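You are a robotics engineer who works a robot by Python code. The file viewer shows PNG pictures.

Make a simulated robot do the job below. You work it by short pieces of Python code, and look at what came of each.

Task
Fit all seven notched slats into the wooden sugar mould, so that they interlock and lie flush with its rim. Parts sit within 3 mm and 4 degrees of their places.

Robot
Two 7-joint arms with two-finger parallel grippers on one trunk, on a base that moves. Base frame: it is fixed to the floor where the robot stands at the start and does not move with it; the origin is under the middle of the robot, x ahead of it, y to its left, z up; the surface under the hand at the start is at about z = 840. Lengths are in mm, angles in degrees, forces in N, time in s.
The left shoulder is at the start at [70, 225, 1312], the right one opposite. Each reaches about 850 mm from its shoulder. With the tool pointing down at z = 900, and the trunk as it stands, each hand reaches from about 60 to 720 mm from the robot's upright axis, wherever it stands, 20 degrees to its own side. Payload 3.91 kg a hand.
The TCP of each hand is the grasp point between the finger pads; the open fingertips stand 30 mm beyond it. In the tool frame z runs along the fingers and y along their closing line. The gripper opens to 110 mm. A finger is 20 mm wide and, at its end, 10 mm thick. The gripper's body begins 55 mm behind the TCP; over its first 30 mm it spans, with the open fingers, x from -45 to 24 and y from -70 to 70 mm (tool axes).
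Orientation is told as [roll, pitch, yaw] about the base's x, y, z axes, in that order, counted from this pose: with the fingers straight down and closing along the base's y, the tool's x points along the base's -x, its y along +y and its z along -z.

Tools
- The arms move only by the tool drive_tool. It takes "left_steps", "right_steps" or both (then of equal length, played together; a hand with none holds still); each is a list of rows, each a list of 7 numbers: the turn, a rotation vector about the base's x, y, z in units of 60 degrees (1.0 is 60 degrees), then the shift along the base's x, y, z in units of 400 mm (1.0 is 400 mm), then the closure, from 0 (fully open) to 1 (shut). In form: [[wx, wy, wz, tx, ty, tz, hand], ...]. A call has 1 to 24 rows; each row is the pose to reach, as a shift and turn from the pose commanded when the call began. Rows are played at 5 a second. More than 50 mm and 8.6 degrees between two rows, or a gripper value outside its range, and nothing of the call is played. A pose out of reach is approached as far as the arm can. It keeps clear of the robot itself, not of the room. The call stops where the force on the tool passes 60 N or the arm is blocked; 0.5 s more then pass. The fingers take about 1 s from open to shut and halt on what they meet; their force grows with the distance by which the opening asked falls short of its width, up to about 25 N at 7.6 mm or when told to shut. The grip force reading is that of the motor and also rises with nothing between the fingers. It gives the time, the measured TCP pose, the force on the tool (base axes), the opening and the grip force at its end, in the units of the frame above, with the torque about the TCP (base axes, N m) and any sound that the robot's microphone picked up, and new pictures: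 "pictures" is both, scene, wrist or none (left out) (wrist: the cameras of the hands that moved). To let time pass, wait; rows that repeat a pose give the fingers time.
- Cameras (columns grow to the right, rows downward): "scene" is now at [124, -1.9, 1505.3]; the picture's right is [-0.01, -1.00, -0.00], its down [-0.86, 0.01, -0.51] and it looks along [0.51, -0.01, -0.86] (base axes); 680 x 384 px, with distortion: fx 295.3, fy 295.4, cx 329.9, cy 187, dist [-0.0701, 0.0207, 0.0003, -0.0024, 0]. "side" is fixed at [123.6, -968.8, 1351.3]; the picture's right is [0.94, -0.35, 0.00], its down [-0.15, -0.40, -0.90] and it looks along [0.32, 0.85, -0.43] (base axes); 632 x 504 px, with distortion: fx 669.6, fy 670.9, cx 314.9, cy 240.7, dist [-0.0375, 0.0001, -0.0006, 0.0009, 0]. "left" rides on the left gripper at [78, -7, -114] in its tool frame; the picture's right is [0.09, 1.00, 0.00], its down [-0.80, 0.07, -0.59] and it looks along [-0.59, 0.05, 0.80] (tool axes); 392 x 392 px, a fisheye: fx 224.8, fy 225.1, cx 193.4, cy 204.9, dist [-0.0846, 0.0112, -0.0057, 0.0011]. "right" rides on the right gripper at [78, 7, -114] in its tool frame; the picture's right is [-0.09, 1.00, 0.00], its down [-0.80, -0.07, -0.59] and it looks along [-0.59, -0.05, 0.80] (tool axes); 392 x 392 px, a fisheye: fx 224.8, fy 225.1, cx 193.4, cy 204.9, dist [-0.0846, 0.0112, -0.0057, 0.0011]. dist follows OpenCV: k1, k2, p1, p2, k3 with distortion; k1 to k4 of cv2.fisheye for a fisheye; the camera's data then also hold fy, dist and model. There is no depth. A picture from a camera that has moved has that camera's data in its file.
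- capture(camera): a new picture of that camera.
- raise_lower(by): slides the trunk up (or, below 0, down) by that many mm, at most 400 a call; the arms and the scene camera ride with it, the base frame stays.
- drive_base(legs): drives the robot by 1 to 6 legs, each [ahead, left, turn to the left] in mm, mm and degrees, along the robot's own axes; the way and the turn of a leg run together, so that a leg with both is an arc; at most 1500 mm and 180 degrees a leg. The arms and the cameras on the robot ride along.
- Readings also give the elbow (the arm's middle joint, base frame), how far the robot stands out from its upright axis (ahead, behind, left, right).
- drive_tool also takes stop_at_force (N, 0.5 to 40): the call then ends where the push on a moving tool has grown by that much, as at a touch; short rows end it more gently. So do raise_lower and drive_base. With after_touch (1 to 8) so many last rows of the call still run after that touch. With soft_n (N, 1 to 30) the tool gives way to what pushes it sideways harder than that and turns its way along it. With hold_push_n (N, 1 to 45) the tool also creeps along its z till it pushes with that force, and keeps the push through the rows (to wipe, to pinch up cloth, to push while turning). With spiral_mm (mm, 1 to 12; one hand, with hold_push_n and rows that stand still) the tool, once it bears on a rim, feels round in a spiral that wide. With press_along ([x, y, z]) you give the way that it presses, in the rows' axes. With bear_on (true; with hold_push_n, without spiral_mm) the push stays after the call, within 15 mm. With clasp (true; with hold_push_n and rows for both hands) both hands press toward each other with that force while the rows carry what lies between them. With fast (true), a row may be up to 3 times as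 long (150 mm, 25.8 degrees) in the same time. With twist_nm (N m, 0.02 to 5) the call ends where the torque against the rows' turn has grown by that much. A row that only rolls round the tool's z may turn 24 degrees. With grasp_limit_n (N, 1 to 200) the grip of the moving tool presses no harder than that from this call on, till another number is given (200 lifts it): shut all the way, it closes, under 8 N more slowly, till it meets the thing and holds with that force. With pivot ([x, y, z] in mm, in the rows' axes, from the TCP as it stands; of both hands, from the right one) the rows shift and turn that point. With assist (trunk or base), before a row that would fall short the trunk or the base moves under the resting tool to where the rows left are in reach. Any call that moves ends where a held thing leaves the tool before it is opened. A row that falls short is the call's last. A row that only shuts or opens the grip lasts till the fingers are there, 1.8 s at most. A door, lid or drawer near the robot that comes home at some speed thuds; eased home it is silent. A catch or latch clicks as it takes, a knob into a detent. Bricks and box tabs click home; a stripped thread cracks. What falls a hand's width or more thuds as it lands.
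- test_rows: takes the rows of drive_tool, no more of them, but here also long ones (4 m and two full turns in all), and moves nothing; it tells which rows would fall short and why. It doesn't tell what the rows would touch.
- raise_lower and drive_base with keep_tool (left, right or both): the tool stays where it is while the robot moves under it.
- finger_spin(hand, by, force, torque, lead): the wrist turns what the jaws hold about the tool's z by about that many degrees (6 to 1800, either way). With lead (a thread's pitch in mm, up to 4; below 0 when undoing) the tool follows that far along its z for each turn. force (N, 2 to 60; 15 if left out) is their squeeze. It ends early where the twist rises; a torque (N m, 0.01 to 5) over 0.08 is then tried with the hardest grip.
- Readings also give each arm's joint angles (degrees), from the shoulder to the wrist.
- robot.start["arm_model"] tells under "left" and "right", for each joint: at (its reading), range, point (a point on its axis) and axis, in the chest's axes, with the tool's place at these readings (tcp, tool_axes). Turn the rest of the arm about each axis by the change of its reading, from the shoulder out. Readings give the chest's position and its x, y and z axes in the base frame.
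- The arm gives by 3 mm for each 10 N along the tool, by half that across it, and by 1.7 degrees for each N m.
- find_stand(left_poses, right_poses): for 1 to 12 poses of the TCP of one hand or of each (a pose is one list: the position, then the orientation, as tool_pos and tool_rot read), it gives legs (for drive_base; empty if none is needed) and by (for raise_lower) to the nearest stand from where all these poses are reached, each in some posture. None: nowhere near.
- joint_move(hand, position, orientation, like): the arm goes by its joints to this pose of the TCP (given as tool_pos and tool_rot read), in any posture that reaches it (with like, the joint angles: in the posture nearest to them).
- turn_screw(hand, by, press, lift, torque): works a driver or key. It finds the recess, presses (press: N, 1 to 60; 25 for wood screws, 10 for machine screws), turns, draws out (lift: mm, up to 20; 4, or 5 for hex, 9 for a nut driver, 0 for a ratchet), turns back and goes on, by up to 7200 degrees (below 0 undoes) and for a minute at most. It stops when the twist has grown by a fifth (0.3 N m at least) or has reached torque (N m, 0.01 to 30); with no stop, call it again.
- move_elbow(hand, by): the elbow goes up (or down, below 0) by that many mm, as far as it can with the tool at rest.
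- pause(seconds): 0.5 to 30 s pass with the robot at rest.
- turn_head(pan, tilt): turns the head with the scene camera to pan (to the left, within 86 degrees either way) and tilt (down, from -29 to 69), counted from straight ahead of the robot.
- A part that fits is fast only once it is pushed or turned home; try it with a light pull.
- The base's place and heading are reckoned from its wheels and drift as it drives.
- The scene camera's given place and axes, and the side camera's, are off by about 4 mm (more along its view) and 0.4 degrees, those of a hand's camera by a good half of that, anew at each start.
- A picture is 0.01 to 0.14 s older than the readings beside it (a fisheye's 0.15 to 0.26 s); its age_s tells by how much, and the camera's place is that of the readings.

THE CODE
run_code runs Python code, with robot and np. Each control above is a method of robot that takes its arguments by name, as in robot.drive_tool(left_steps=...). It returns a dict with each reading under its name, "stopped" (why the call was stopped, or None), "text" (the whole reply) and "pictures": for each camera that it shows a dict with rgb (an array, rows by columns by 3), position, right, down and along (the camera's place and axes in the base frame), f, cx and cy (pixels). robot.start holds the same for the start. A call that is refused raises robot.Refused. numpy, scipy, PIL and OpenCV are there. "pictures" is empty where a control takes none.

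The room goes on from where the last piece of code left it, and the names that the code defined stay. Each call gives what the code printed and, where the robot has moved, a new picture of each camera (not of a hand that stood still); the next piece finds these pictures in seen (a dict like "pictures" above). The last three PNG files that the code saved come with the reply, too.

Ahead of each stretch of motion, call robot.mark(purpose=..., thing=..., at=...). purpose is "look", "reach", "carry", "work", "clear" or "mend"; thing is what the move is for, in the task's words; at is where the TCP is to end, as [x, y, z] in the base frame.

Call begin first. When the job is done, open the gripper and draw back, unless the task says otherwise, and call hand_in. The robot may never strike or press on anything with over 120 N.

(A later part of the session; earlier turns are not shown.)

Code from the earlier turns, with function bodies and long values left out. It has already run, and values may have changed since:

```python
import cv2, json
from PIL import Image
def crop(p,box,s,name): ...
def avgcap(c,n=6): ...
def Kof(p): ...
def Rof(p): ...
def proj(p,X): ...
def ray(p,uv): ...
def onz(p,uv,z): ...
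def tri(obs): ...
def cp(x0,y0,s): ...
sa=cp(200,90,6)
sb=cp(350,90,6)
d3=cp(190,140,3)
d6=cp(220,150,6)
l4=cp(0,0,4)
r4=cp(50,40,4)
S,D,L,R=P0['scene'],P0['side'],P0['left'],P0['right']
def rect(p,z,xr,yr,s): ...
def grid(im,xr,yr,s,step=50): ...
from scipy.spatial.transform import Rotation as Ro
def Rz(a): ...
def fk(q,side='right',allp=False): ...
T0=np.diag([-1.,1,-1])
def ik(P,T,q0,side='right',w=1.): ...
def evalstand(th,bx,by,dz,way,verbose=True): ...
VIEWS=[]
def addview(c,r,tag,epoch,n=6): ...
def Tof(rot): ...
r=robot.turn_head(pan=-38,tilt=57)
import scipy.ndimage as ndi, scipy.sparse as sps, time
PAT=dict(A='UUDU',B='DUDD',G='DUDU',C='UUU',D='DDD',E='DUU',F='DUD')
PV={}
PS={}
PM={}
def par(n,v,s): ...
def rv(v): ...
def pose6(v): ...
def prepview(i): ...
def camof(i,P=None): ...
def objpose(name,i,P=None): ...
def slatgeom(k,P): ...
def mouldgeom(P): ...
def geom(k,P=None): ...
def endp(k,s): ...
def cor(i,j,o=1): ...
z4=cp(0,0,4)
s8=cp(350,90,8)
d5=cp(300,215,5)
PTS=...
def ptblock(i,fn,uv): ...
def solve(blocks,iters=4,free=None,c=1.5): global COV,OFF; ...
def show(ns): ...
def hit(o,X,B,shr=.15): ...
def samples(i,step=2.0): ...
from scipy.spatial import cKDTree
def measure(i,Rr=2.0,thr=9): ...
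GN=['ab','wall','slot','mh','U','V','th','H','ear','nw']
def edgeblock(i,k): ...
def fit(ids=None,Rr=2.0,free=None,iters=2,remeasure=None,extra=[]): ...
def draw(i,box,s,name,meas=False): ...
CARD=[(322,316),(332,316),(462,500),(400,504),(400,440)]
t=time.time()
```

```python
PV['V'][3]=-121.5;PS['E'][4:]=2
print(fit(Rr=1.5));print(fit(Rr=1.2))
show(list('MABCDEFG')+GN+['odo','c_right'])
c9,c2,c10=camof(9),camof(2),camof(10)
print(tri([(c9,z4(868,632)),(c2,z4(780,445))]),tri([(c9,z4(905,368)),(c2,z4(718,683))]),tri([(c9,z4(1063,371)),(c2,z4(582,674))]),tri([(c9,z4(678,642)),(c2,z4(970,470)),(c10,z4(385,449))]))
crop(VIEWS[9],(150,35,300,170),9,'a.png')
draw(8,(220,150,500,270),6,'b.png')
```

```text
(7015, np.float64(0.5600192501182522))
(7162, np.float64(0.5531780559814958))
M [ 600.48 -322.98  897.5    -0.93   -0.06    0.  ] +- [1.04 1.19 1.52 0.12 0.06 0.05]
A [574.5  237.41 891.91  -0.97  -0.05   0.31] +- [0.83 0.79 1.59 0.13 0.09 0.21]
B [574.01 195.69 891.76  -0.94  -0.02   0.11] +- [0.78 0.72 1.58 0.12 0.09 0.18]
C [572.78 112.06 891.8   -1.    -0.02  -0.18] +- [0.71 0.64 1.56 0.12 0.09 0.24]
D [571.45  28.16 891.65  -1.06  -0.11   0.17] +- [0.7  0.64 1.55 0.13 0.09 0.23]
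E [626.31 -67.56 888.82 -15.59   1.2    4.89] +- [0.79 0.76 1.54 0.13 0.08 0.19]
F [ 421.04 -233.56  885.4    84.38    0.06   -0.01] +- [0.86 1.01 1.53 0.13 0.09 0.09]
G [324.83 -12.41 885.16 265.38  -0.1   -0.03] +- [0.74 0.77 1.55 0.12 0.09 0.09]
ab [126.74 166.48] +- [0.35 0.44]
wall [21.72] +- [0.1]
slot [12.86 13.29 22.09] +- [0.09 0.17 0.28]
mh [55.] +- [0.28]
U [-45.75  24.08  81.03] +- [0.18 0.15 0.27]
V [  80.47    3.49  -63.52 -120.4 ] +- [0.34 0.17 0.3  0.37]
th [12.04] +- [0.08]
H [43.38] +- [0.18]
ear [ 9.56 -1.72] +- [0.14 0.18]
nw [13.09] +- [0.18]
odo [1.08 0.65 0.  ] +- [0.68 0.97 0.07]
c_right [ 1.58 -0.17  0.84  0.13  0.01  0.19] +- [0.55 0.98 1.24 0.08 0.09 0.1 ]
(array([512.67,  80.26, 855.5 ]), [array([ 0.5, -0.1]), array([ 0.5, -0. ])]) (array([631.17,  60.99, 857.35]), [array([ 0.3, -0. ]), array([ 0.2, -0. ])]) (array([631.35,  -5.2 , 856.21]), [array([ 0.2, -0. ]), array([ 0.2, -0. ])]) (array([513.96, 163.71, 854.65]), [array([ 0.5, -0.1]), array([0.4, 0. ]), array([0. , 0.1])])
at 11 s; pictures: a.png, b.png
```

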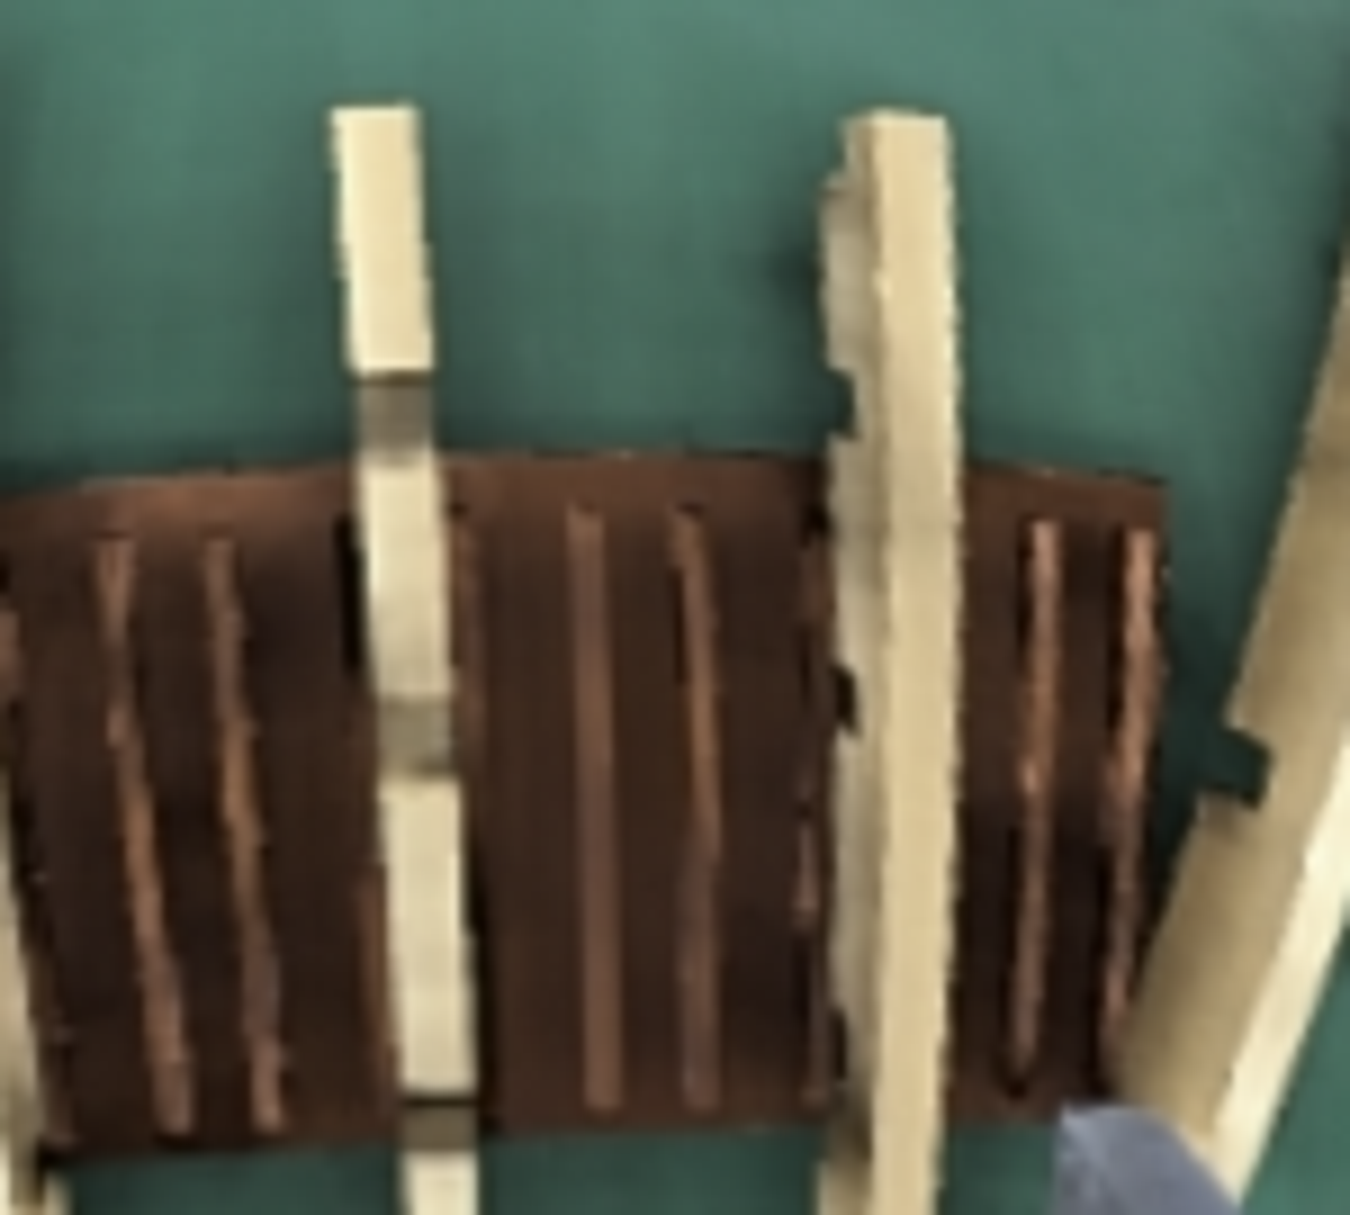

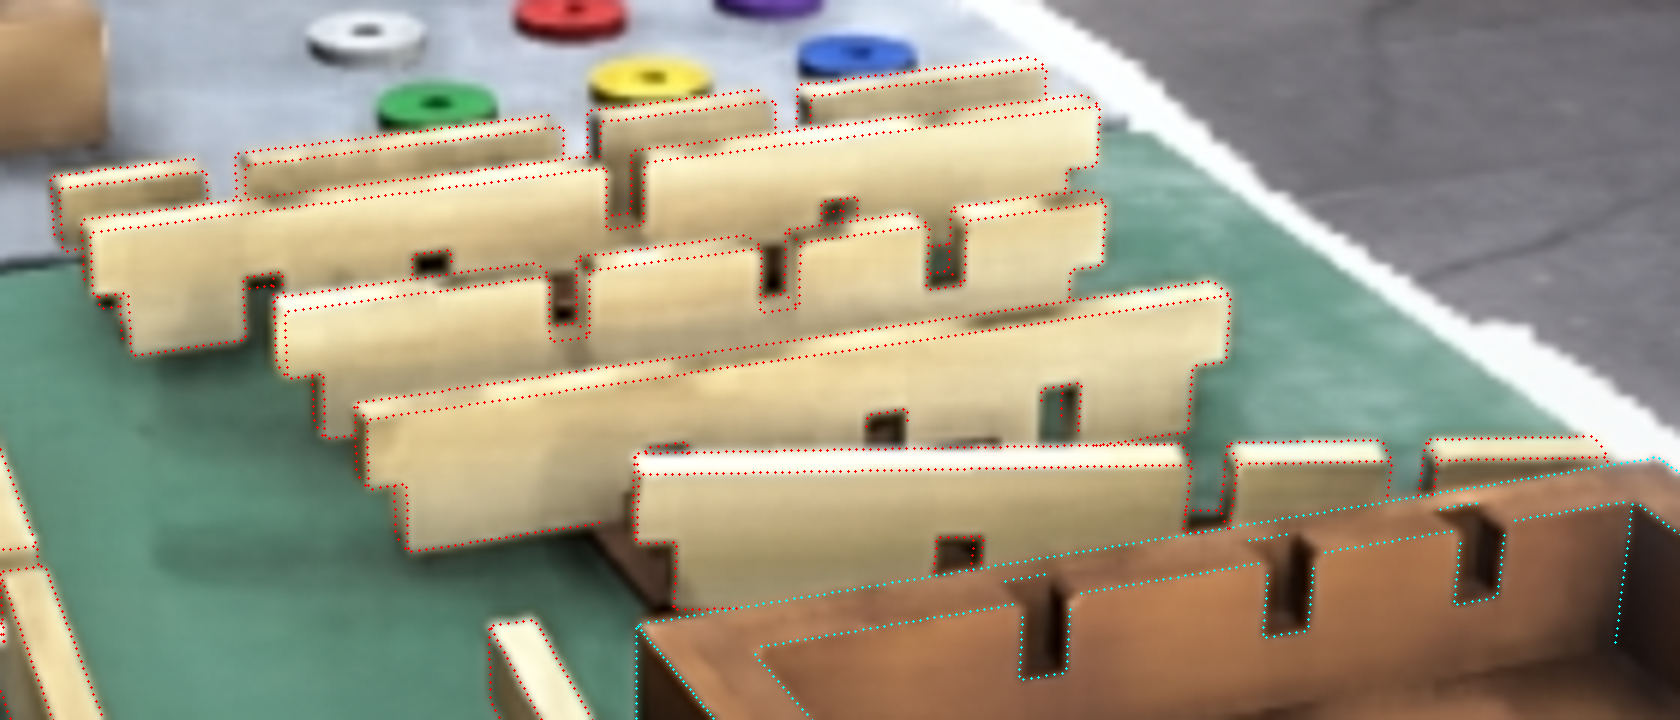

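```python
from scipy.interpolate import PchipInterpolator
CMD=dict(p=np.array(r['right_tool_pos'],float),H=Ro.from_euler('xyz',r['right_tool_rot'],degrees=True).as_matrix(),c=0.)
LOG=[]
def brief(r):
    Hm=Ro.from_euler('xyz',r['right_tool_rot'],degrees=True).as_matrix()
    print('t',r['time'],'stop',r['stopped'],'pos',r['right_tool_pos'],'rot',r['right_tool_rot'],'F',r['right_force'],'T',r['right_wrist_torque'],'w',r['right_width'],'g',r['right_finger_force'],'\n   err',np.array(r['right_tool_pos'])-CMD['p'],np.degrees(Ro.from_matrix(Hm@CMD['H'].T).as_rotvec()),'q',r['right_joint angles'])
def mkrows(wps,vmax=42,wmax=7.5,nmin=3):
    # wps: (pos, H or None, opening or None[, turn hint]); one flowing path through them
    ps=[CMD['p']];rs=[np.zeros(3)];cs=[CMD['c']]
    for w in wps:
        ps.append(np.array(w[0],float))
        if w[1] is None: rs.append(rs[-1])
        else:
            v=np.degrees(Ro.from_matrix(w[1]@CMD['H'].T).as_rotvec());a=np.linalg.norm(v)
            if len(w)>3 and v[2]*w[3]<0 and a>90: v=v/a*(a-360)
            rs.append(v)
        cs.append(cs[-1] if w[2] is None else 1-w[2]/110)
    Y=np.c_[rs,np.array(ps)-ps[0],cs]
    seg=np.maximum(np.maximum(np.linalg.norm(np.diff(Y[:,3:6],axis=0),axis=1)/vmax,np.linalg.norm(np.diff(Y[:,:3],axis=0),axis=1)/wmax),1e-2)
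    s=np.r_[0,np.cumsum(seg)];fn=PchipInterpolator(s,Y);ss=np.linspace(0,s[-1],600);Z=fn(ss)
    d=np.r_[0,np.cumsum(np.maximum(np.maximum(np.linalg.norm(np.diff(Z[:,3:6],axis=0),axis=1)/vmax,np.linalg.norm(np.diff(Z[:,:3],axis=0),axis=1)/wmax),1e-7))]
    n=max(nmin,1)
    while True:
        k=np.arange(n);v=np.minimum(1,np.minimum(k+.7,n-k-.3)/2.5)
        if v.sum()>=d[-1]: break
        n+=1
    Z=fn(np.interp(np.cumsum(v)/v.sum()*d[-1],d,ss));Z[-1]=Y[-1];Z[:,6]=np.clip(Z[:,6],0,1)
    return Z
def play(Z,test=False,**kw):
    global r
    p0,H0=CMD['p'].copy(),CMD['H'].copy()
    if test:
        Zt=Z[np.unique(np.round(np.linspace(0,len(Z)-1,min(24,len(Z)))).astype(int))]
        return robot.test_rows(right_steps=(Zt/[60,60,60,400,400,400,1]).tolist())['text']
    for a in range(0,len(Z),24):
        rows=[]
        for z in Z[a:a+24]:
            v=z[:3] if a==0 else np.degrees(Ro.from_matrix(rv(z[:3])@H0@CMD['H'].T).as_rotvec())
            rows.append([*map(float,v/60),*map(float,(p0+z[3:6]-CMD['p'])/400),float(z[6])])
        r=robot.drive_tool(right_steps=rows,**kw)
        CMD.update(p=p0+z[3:6],H=rv(z[:3])@H0,c=float(z[6]));LOG.append((dict(CMD),r))
        if r['stopped']:
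            brief(r);print(r['text']);CMD['p']=np.array(r['right_tool_pos'],float);return r
    brief(r);return r
def go(wps,vmax=42,wmax=7.5,nmin=3,hold=0,**kw):
    Z=mkrows(wps,vmax,wmax,nmin)
    if hold: Z=np.r_[Z,np.repeat(Z[-1:],hold,0)]
    return play(Z,**kw)
def mark(pu,th,at): robot.mark(purpose=pu,thing=th,at=[round(float(x),1) for x in at])
OBJ={k:k for k in 'MABCDEFG'}
def look(tag,cams=('right','side','scene')):
    ids=[];hp='hp%d'%len(VIEWS);par(hp,np.zeros(6),[.5,.5,.5,.1,.1,.1])
    for c in cams:
        p=addview(c,r,tag,1,4);p['objs']=dict(OBJ);i=len(VIEWS)-1;prepview(i);ids.append(i)
        if c=='side': p['masks']=[CARD]
        if any(n.endswith('h') for n in OBJ.values()): p['hp']=hp
    return ids
def grasp(k,s,dz=4,flip=180):
    t,Q=pose6(PV[k]);return t+Q@np.array([s,0,dz]),Q@Rz(flip)
gp,gH=grasp('C',0);gH=Rz(180+PV['C'][3])
mark('reach','short slat with three notches up',gp)
go([(gp+[10,0,80],gH,40)])
ids=look('preC',('right',))
print(fit(Rr=2,remeasure=ids));print(fit(Rr=1.2,remeasure=ids))
show(list('MC')+GN+['c_right','v%d'%ids[0]])
draw(ids[0],(0,0,392,250),4,'a.png');crop(VIEWS[ids[0]],(120,0,320,240),6,'b.png')
```

```text
t 12.5 stop None pos [581.4, 113.8, 975.2] rot [0.0, -0.2, 179.1] F [0.0, 0.2, 0.5] T [-0.02, 0.02, 0.01] w 40.4 g 0.1 
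   err [-1.38  1.73 -0.6 ] [0.  0.2 0.1] q [98.0, 27.0, -126.5, 77.2, -58.9, 13.9, -6.7]
(8123, np.float64(0.5828057099450771))
(8115, np.float64(0.5607917590429887))
M [ 600.12 -323.42  897.41   -0.96   -0.04   -0.02] +- [0.99 1.02 1.48 0.12 0.06 0.05]
C [572.84 111.49 891.32  -1.02   0.    -0.15] +- [0.62 0.57 1.49 0.12 0.08 0.21]
ab [126.67 166.37] +- [0.3  0.38]
wall [21.7] +- [0.09]
slot [12.85 13.27 22.08] +- [0.09 0.17 0.28]
mh [55.02] +- [0.26]
U [-45.63  24.05  81.  ] +- [0.16 0.13 0.24]
V [  80.45    3.61  -63.46 -120.34] +- [0.32 0.16 0.29 0.34]
th [12.03] +- [0.06]
H [43.42] +- [0.16]
ear [ 9.51 -1.7 ] +- [0.13 0.16]
nw [13.24] +- [0.13]
c_right [ 1.51 -0.06  1.21  0.19  0.01  0.2 ] +- [0.54 0.97 1.2  0.07 0.08 0.1 ]
v11 [-0.52  0.09  0.    0.08 -0.01 -0.03] +- [0.36 0.37 0.36 0.07 0.06 0.06]
at 13 s; pictures: scene, right, side, a.png, b.png
```

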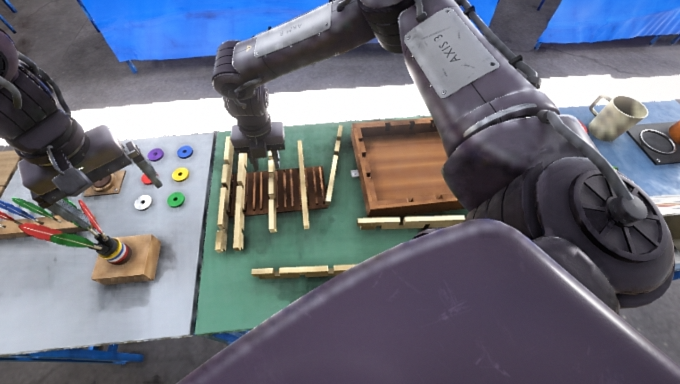

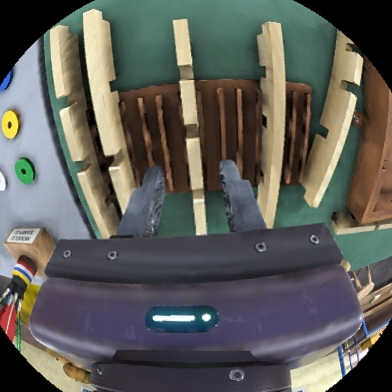

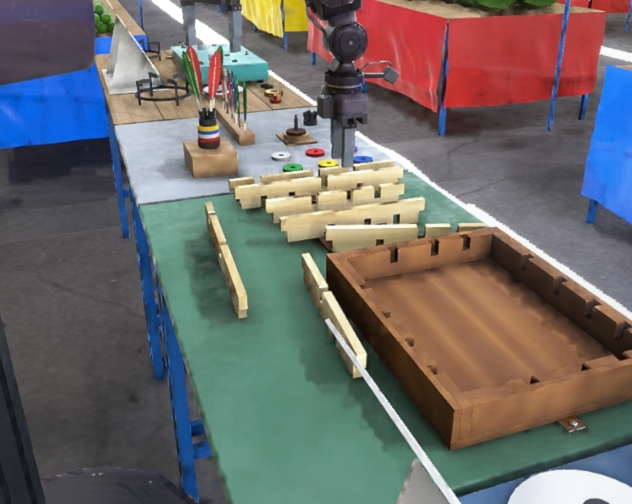

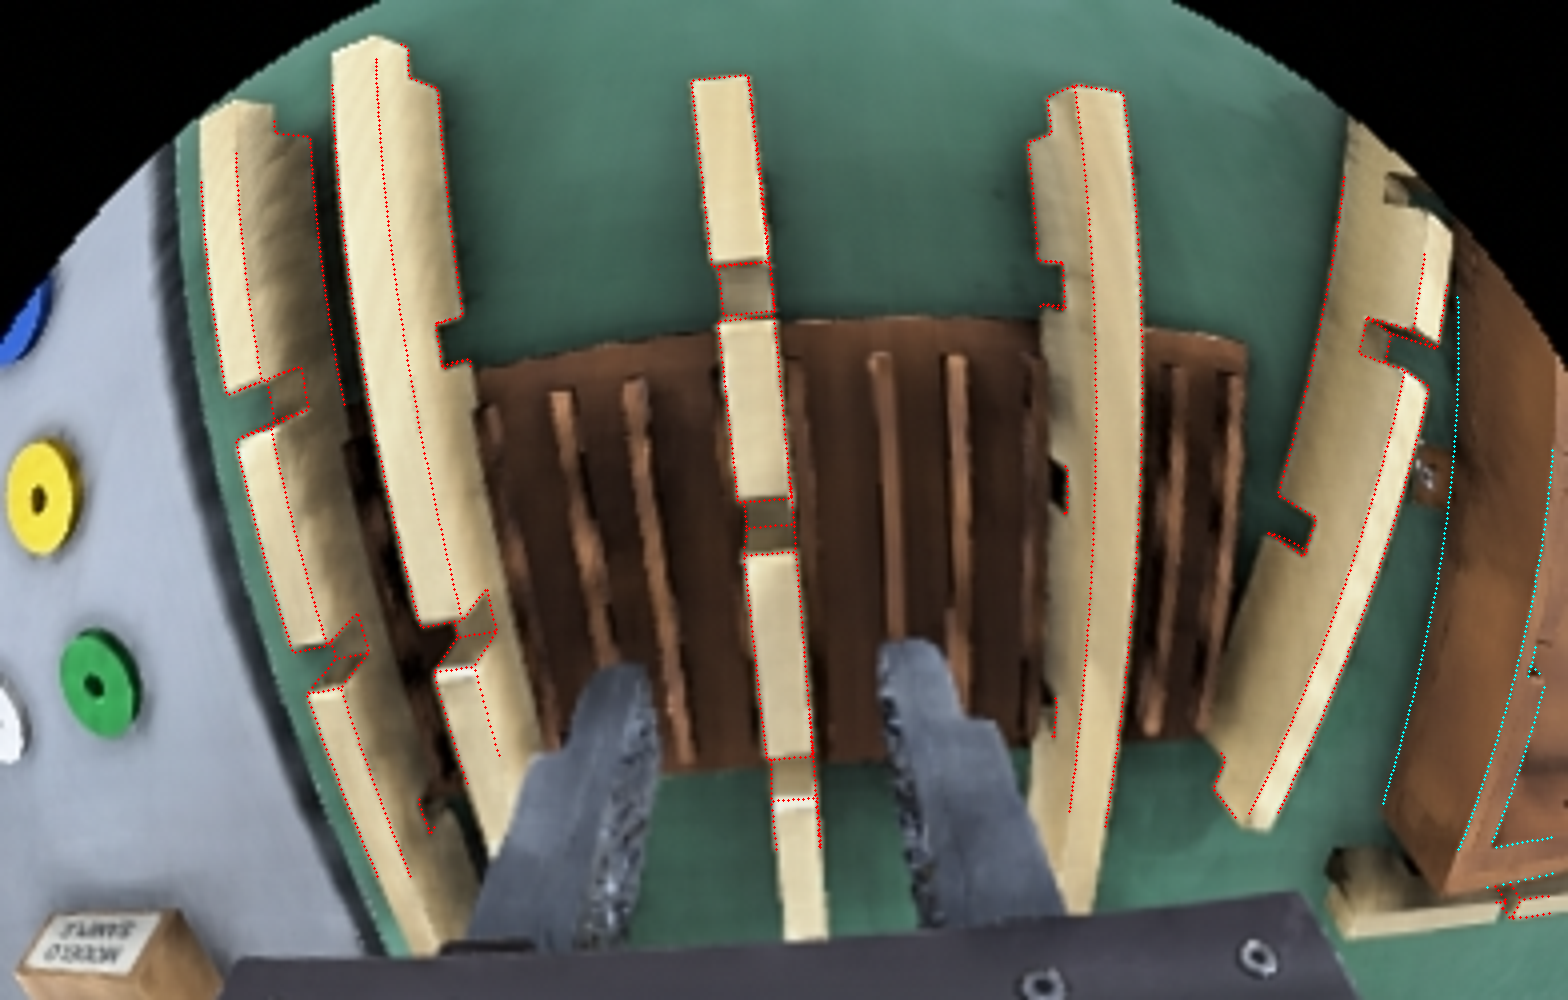

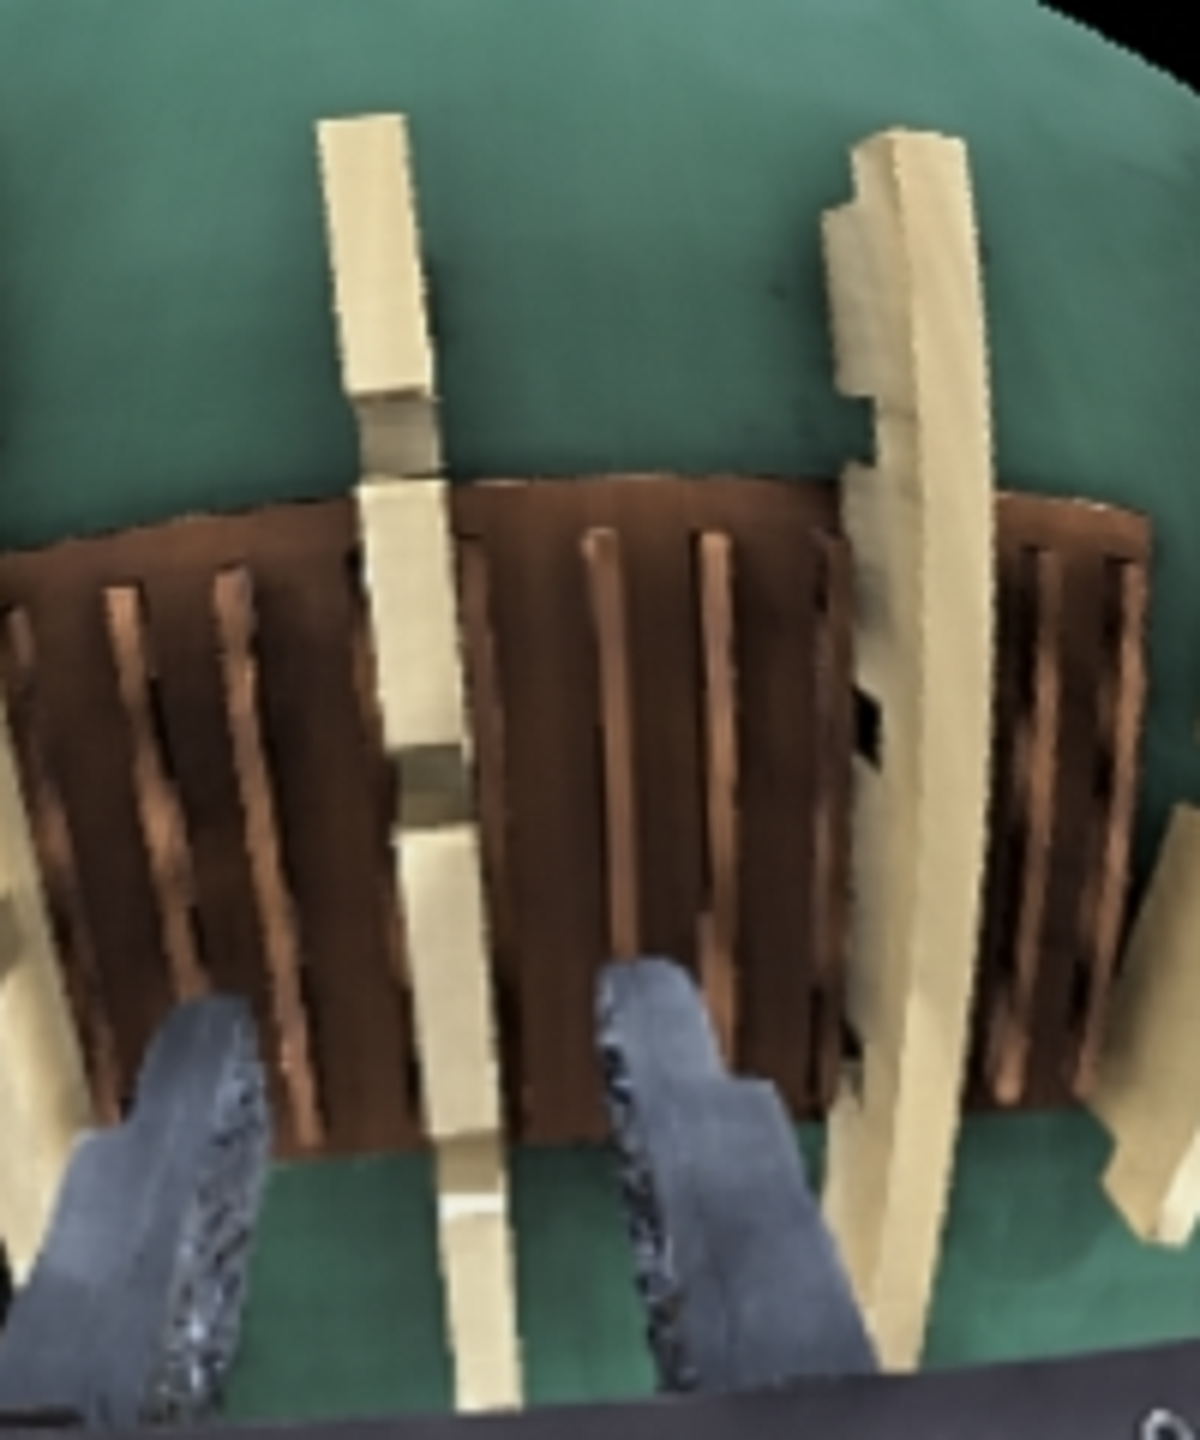

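```python
for i,p in enumerate(VIEWS):
    if p['cam']=='right':
        T=Tof(p['rot']); print(i,p['tcp'],T.T@(p['position']-p['tcp']),np.round(Rof(p)@T,4).tolist())
def drawf(i,box,s,name):
    p=VIEWS[i];im=Image.fromarray(p['rgb']).crop(box);im=np.array(im.resize((int(im.width*s),int(im.height*s)),Image.BICUBIC))
    T=Tof(p['rot']);w=p['width']/2;X=[]
    for sg in(1,-1):
        for x in(10,-10):
            for y in(w,w+10): X+=[(x,sg*y,z) for z in np.arange(-30,30.1,1.5)]
        X+=[(10,sg*y,30) for y in np.arange(w,w+10,1)]
    for uv in proj(camof(i),np.array(X)@T.T+p['tcp']): cv2.circle(im,tuple(np.round((uv+.5-box[:2])*s-.5).astype(int).tolist()),1,(255,0,0),-1)
    Image.fromarray(im).save(name)
drawf(11,(105,145,285,245),9,'a.png');drawf(9,(50,145,340,245),6,'b.png')
```

```text
3 [ 395.1 -203.4 1194.8] [  77.41    7.46 -112.5 ] [[-0.0863, 0.9963, 0.0009], [-0.8008, -0.0688, -0.595], [-0.5927, -0.0521, 0.8037]]
6 [ 574.  -204.9 1059.7] [  78.42    6.47 -113.87] [[-0.0874, 0.9962, -0.0008], [-0.8009, -0.0707, -0.5946], [-0.5924, -0.0513, 0.804]]
9 [ 600.3  116.3 1099.9] [  76.84    5.64 -114.97] [[-0.0874, 0.9962, 0.0002], [-0.802, -0.0702, -0.5932], [-0.5909, -0.052, 0.8051]]
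11 [581.4 113.8 975.2] [  78.05    8.87 -114.37] [[-0.0881, 0.9961, 0.0008], [-0.8002, -0.0704, -0.5956], [-0.5932, -0.0531, 0.8033]]
at 13 s; pictures: a.png, b.png
```

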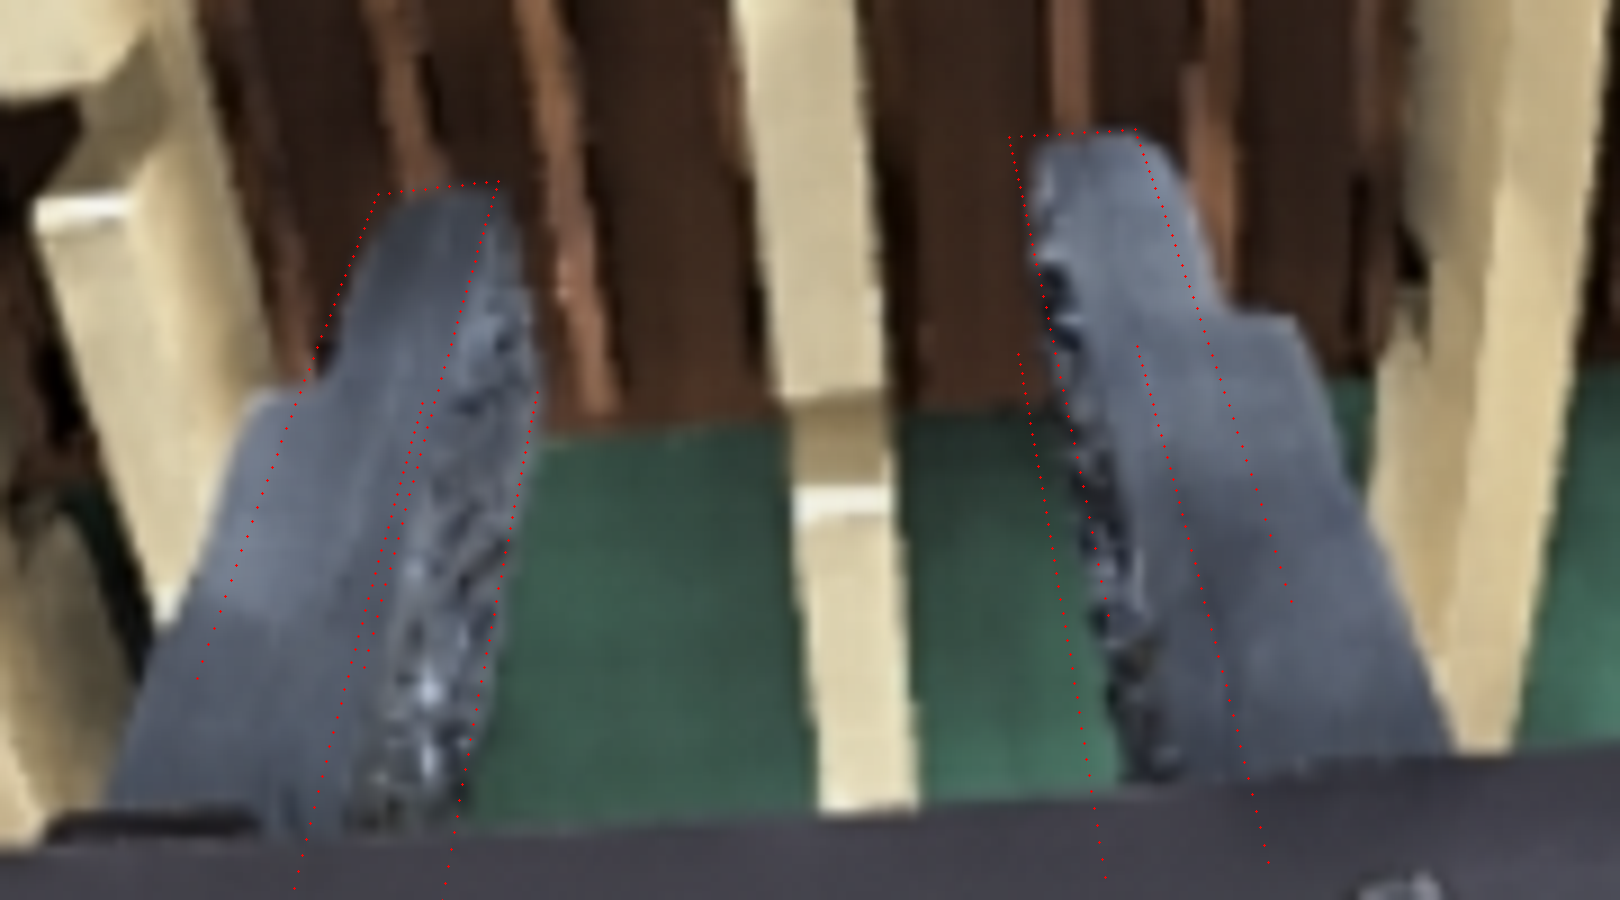

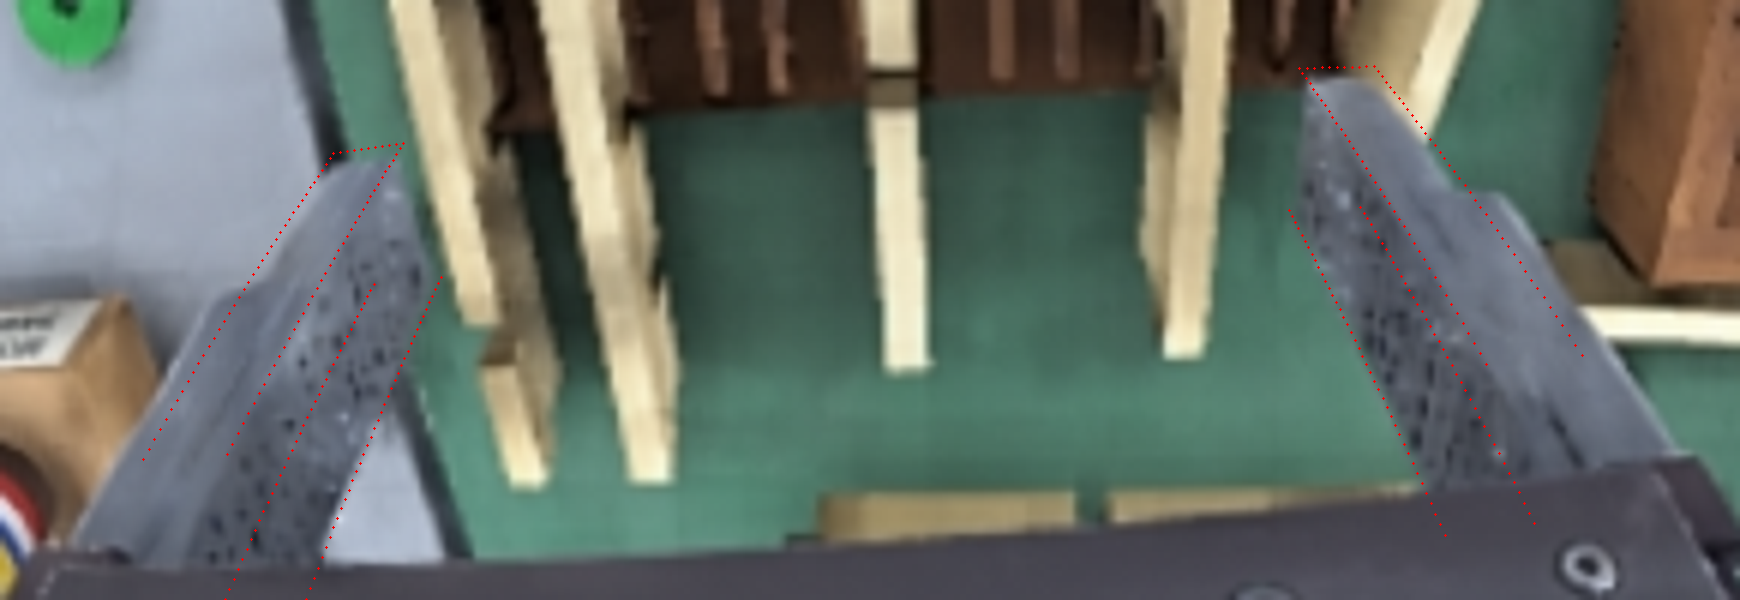

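```python
MT=np.array([78.,7,-114]);MR=np.mean([Rof(p)@Tof(p['rot']) for p in VIEWS if p['cam']=='right'],0);u,_,vt=np.linalg.svd(MR);MR=u@vt
def fuse(p):
    T1=Tof(p['rot']);T2=Rof(p).T@MR;u,_,vt=np.linalg.svd(T1+T2);T=u@vt
    p['tcp_read']=p['tcp'].copy();p['tcp_cam']=p['position']-T@MT
    p['tcp']=(p['tcp']+p['tcp_cam'])/2;p['rot']=Ro.from_matrix(T@T0).as_euler('xyz',degrees=True)
def handpose(i,P=None):
    P=P or PV;p=VIEWS[i]
    if 'H0' not in p: p['H0']=Tof(p['rot'])@T0
    d=P[p['hp']];return p['tcp']+d[:3],rv(d[3:])@p['H0']
def camof(i,P=None):
    P=P or PV;p=VIEWS[i]
    if p['cam']=='right':
        o,Hh=handpose(i,P);T=Hh@T0;pos=o+T@MT;Rm=MR@T.T;c=P['c_right']
    else: pos=p['position'];Rm=Rof(p);c=P['c_'+p['cam']]+P['v%d'%i]
    pos=pos+Rm.T@c[:3];Rm=(Rm.T@rv(c[3:])).T
    if p['epoch']==0 or p['cam']=='side':
        o=P['odo'];Q=Rz(o[2]);pos=Q@pos+[o[0],o[1],0];Rm=Rm@Q.T
    q=dict(p);q['position']=pos;q['right'],q['down'],q['along']=Rm
    return q
for i,p in enumerate(VIEWS):
    if p['cam']=='right': fuse(p);p['hp']='hp%d'%i;par(p['hp'],np.zeros(6),[.5,.5,.5,.08,.08,.08])
def armmask(p,r):
    # right arm and chest as seen by the scene or side camera
    q=r['right_joint angles'];C=np.array(r['chest axes']).T;o=np.array(r['chest position'])
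    _,_,pts=fk(q,allp=True);pts=[o+C@x for x in pts];polys=[]
    for a,b,rad in((0,1,95),(1,3,85),(3,4,65),(4,6,60)):
        for f in np.linspace(0,1,10):
            X=pts[a]+(pts[b]-pts[a])*f;d=X-p['position'];e1=np.cross(d,[0,0,1.]);e1/=np.linalg.norm(e1);e2=np.cross(d,e1);e2/=np.linalg.norm(e2)
            Y=np.array([X+rad*(np.cos(t)*e1+np.sin(t)*e2) for t in np.arange(16)*np.pi/8])
            dd=Y-p['position']
            if (dd@p['along']/np.linalg.norm(dd,axis=1)>.35).all(): polys.append(proj(p,Y).round().astype(int).tolist())
    return polys
def look(tag,cams=('right','side','scene')):
    global HV
    ids=[];hp='hp%d'%len(VIEWS);par(hp,np.zeros(6),[.5,.5,.5,.08,.08,.08])
    for c in cams:
        p=addview(c,r,tag,1,4);p['objs']=dict(OBJ);i=len(VIEWS)-1;prepview(i);ids.append(i);p['hp']=hp;p['cmd']=dict(CMD)
        if c=='right': fuse(p);HV=i
        else: p['tcp'],p['rot']=VIEWS[HV]['tcp'],VIEWS[HV]['rot']
        if c=='side': p['masks']=[CARD]+armmask(p,r)
        if c=='scene': p['masks']=[[(470,217),(400,236),(170,384),(680,384),(510,217)]]+armmask(p,r)
    return ids
def offs():
    o,Hh=handpose(HV);c=VIEWS[HV]['cmd'];return o-c['p'],Hh@c['H'].T
def W(p,H=None,w=None,*a):   # wanted true pose -> pose to command
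    dp,dH=offs();return (np.array(p)-dp,None if H is None else dH.T@H,w,*a)
HV=11;VIEWS[11]['cmd']=dict(CMD)
print(fit(Rr=1.2,remeasure=[]));print(fit(Rr=1.2))
show(list('MC')+['c_right','hp3','hp6','hp9','hp11']);print(offs()[0])
gp,gH=grasp('C',0);gH=Rz(180+PV['C'][3])
go([W(gp+[0,0,35],gH,32),W(gp,gH,28)],vmax=25)
ids=look('atC',('right',))
print(fit(Rr=2,remeasure=ids));print(fit(Rr=1.2,remeasure=ids))
show(list('MC')+['c_right','hp%d'%ids[0]]);print(handpose(HV)[0],offs()[0])
draw(ids[0],(0,0,392,250),4,'a.png')
```

```text
(8115, np.float64(0.5768360453072076))
(8144, np.float64(0.5592488088646174))
M [ 600.12 -323.99  897.07   -0.99   -0.02   -0.03] +- [0.94 0.99 1.48 0.12 0.06 0.05]
C [572.99 111.49 890.95  -1.05   0.02  -0.15] +- [0.55 0.51 1.49 0.12 0.08 0.21]
c_right [ 1.69 -0.21  1.1   0.18 -0.01  0.22] +- [0.53 0.96 1.19 0.06 0.08 0.1 ]
hp3 [ 0.01  0.05 -0.19  0.03  0.01 -0.02] +- [0.49 0.49 0.38 0.07 0.07 0.05]
hp6 [ 0.41  0.09  0.44  0.01 -0.03 -0.01] +- [0.44 0.43 0.3  0.05 0.06 0.05]
hp9 [-0.46 -0.26 -0.28 -0.01  0.06  0.01] +- [0.36 0.35 0.3  0.05 0.06 0.05]
hp11 [ 0.15 -0.09  0.    0.01 -0.05 -0.  ] +- [0.36 0.35 0.35 0.05 0.06 0.05]
[-1.26  0.74 -0.39]
t 14.6 stop None pos [572.7, 112.1, 894.9] rot [0.1, 0.3, 179.1] F [-0.9, -0.1, 1.0] T [-0.01, 0.01, 0.01] w 28.1 g 0.1 
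   err [-1.55  1.34 -0.44] [-0.07 -0.11  0.23] q [87.8, 23.5, -127.7, 70.1, -52.5, 9.8, -7.6]
(8768, np.float64(0.5946750097309753))
(8813, np.float64(0.5717236959326517))
M [ 600.1  -323.79  896.89   -0.99   -0.02   -0.04] +- [0.92 0.86 1.44 0.12 0.05 0.04]
C [572.93 111.78 890.74  -1.06   0.05  -0.1 ] +- [0.51 0.48 1.44 0.12 0.08 0.17]
c_right [ 1.8  -0.17  1.17  0.2  -0.02  0.23] +- [0.52 0.95 1.16 0.06 0.08 0.09]
hp12 [-0.06 -0.72  0.06 -0.01 -0.04 -0.02] +- [0.3  0.29 0.35 0.05 0.06 0.05]
[572.93 111.43 895.62] [-1.32  0.67  0.29]
at 15 s; pictures: scene, right, side, a.png
```

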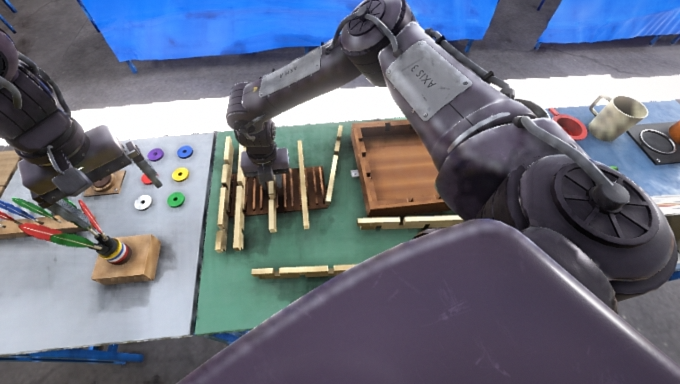

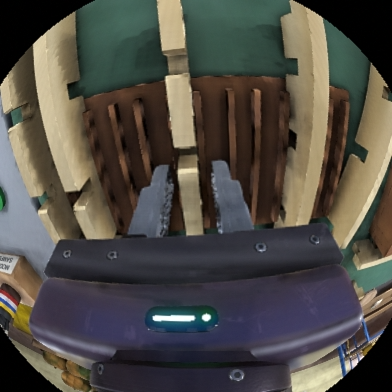

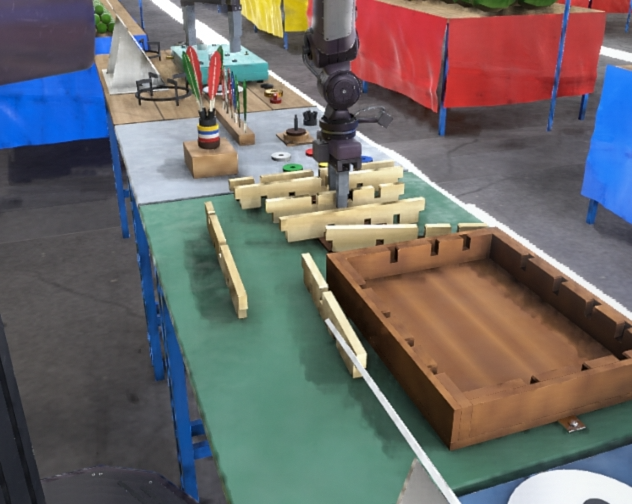

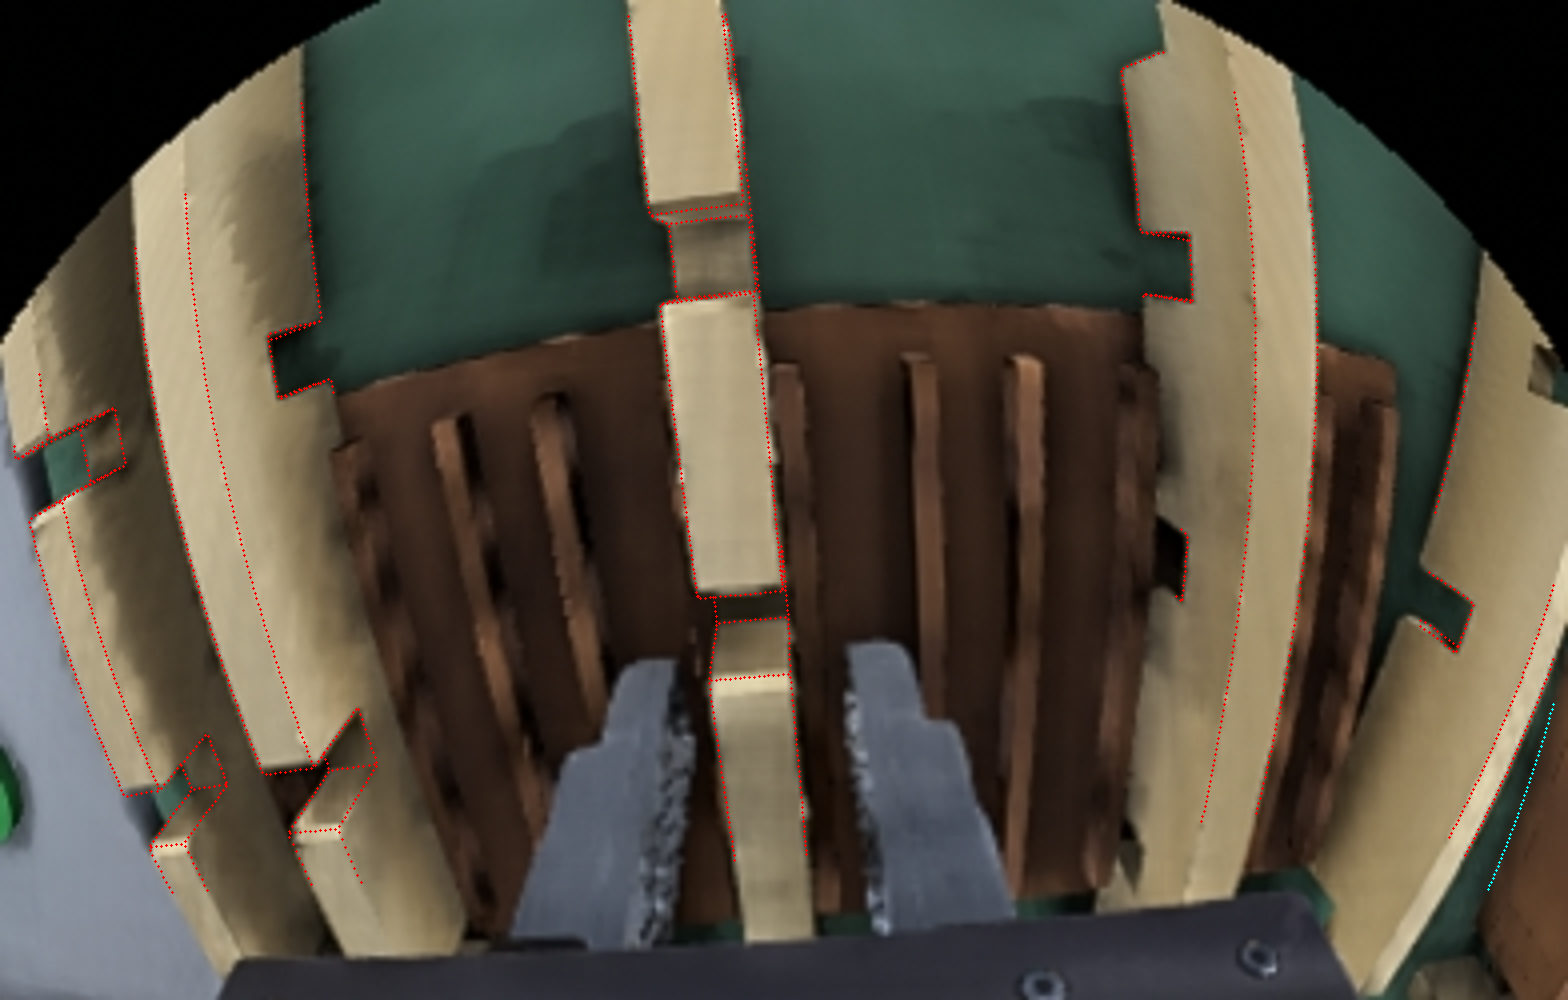

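```python
par('cf',[1.5,1.5],.5);par('cm',[2,2],.7);GN+=['cf','cm'];PV['nw'][0]=13
def slatgeom(k,P):
    lg=len(PAT[k])==4;h=P['ab'][1 if lg else 0];N=P['V' if lg else 'U'];H=P['H'][0];w=P['nw'][0]/2;cx,cz=P['cf']
    Le,Lb=h+P['ear'][0],h+P['ear'][1]
    o=[3,2,1,0] if lg else [0,1,2]
    pr=[(-Le,0)]
    for j in o:
        if PAT[k][j]=='U': pr+=[(N[j]-w-cx,0),(N[j]-w,-cz),(N[j]-w,-H/2),(N[j]+w,-H/2),(N[j]+w,-cz),(N[j]+w+cx,0)]
    pr+=[(Le,0),(Le,-H/2),(Lb,-H/2),(Lb,-H)]
    for j in o[::-1]:
        if PAT[k][j]=='D': pr+=[(N[j]+w+cx,-H),(N[j]+w,cz-H),(N[j]+w,-H/2),(N[j]-w,-H/2),(N[j]-w,cz-H),(N[j]-w-cx,-H)]
    pr+=[(-Lb,-H),(-Lb,-H/2),(-Le,-H/2)]
    t=P['th'][0]/2;E=[]
    for a,b in zip(pr,pr[1:]+pr[:1]):
        E+=[((a[0],t,a[1]),(b[0],t,b[1])),((a[0],-t,a[1]),(b[0],-t,b[1])),((a[0],-t,a[1]),(a[0],t,a[1]))]
    B=[]
    for ch_,Lx,z0,z1,ww in(('U',Le,-H/2,-cz,w),('D',Lb,cz-H,-H/2,w),('U',Le,-H/2,0,w+cx),('D',Lb,-H,-H/2,w+cx)):
        c=[-Lx]+[x for j in o if PAT[k][j]==ch_ for x in(N[j]-ww,N[j]+ww)]+[Lx]
        B+=[((c[m],-t,z0),(c[m+1],t,z1)) for m in range(0,len(c),2)]
    return np.array(E),np.array(B)
def mouldgeom(P):
    a,b=P['ab'];w=P['wall'][0];sd,sw,sh=P['slot'];sw=sw/2;mh=P['mh'][0];H=P['H'][0];E=[];B=[];cx,cz=P['cm']
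    A_,B_=a+w,b+w
    cs=[(1,1),(1,-1),(-1,-1),(-1,1)]
    for (i,j),(k,l) in zip(cs,cs[1:]+cs[:1]):
        E+=[((i*A_,j*B_,0),(k*A_,l*B_,0)),((i*A_,j*B_,-mh),(k*A_,l*B_,-mh)),((i*A_,j*B_,0),(i*A_,j*B_,-mh)),((i*a,j*b,0),(i*a,j*b,-H))]
    for ax,h,g,N in((0,a,b,P['V'][::-1]),(1,b,a,P['U'])):
        for s in(1,-1):
            f=(lambda d,m,z:(s*d,m,z)) if ax==0 else (lambda d,m,z:(m,s*d,z))
            for ww,zt in((sw+cx,0),(sw,-cz)):
                c=[-g]+[x for n in N for x in(n-ww,n+ww)]+[g]
                for m in range(0,len(c),2):
                    if zt==0: E.append((f(h,c[m],0),f(h,c[m+1],0)))
                    B.append((f(h,c[m]-(sd if m==0 else 0),-sh-1),f(h+sd+1,c[m+1]+(sd if m==len(c)-2 else 0),zt)))
            for n in N:
                E+=[(f(h+sd,n-sw,0),f(h+sd,n+sw,0)),(f(h,n-sw,-sh),f(h,n+sw,-sh))]
                for e in(1,-1): E+=[(f(h,n+e*sw,-cz),f(h,n+e*sw,-sh)),(f(h,n+e*sw,-cz),f(h+sd,n+e*sw,-cz)),(f(h,n+e*(sw+cx),0),f(h+sd,n+e*(sw+cx),0))]
            B+=[(f(h,-g-w,-mh),f(h+w,g+w,-sh)),(f(h+sd,-g-w,-sh-1),f(h+w,g+w,0))]
    B.append(((-a-1,-b-1,-mh),(a+1,b+1,-H-.3)))
    return np.array(E),np.sort(np.array(B),axis=1)
print(fit(Rr=1.2));print(fit(Rr=1.2));show(list('MC')+GN)
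draw(12,(140,30,240,200),8,'a.png')
def slot(k):
    t,Q=pose6(PV['M']);j=dict(A=0,B=1,G=2,E=0,D=1,C=2,F=3)[k]
    return (t+Q@[PV['U'][j],0,0],Q@Rz(90)) if len(PAT[k])==4 else (t+Q@[0,PV['V'][j],0],Q)
def to6(t,Q):
    e=Ro.from_matrix(Q).as_euler('ZYX',degrees=True);return np.r_[t,e]
def grip(k):
    o,Hh=handpose(HV);t,Q=pose6(PV[k]);v=to6(Hh.T@(t-o),Hh.T@Q);print('in hand before',v)
    v[1]=0;v[3]=np.round(v[3]/180)*180;v[5]=0
    par(k+'h',v,[1,1,1,.5,.5,.5]);OBJ[k]=k+'h'
    play(np.array([[0,0,0,0,0,0,1.]]))
def handfor(k,up=0,d=(0,0)):
    t,Q=slot(k);th_,Qh=pose6(PV[k+'h']);Hh=Q@Qh.T
    return t+[d[0],d[1],up]-Hh@th_,Hh
grip('C')
tp,tH=handfor('C',110)
wps=[W(gp+[0,0,45]),W(gp+[5,-40,100],tH),W(tp+[0,100,5],tH),W(tp,tH)]
print(play(mkrows(wps),test=True))
```

```text
(8584, np.float64(0.5683031368560278))
(8582, np.float64(0.5714130333431702))
M [ 600.23 -323.61  897.09   -0.95   -0.03   -0.04] +- [0.92 0.86 1.44 0.12 0.05 0.04]
C [572.51 111.85 891.11  -1.05  -0.04  -0.03] +- [0.51 0.48 1.44 0.12 0.08 0.16]
ab [126.82 166.62] +- [0.25 0.31]
wall [21.72] +- [0.09]
slot [12.85 13.18 22.09] +- [0.1  0.18 0.28]
mh [55.17] +- [0.24]
U [-45.7   24.05  80.97] +- [0.14 0.11 0.18]
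V [  80.35    3.6   -63.44 -120.42] +- [0.23 0.15 0.22 0.28]
th [12.03] +- [0.05]
H [43.62] +- [0.14]
ear [ 9.67 -1.5 ] +- [0.13 0.16]
nw [13.09] +- [0.09]
cf [2.02 1.95] +- [0.07 0.17]
cm [1.98 2.06] +- [0.16 0.18]
in hand before [  0.36  -0.43  -4.54 179.89   0.32   0.09]
t 15.4 stop None pos [572.8, 111.7, 894.7] rot [0.2, 0.3, 179.1] F [0.2, 1.1, -1.6] T [-0.01, 0.03, -0.01] w 11.3 g 24.7 
   err [-1.45  0.94 -0.64] [-0.17 -0.11  0.23] q [87.8, 23.5, -127.8, 70.0, -52.5, 9.9, -7.7]
every row is in reach
at 15 s; pictures: scene, right, side, a.png
```

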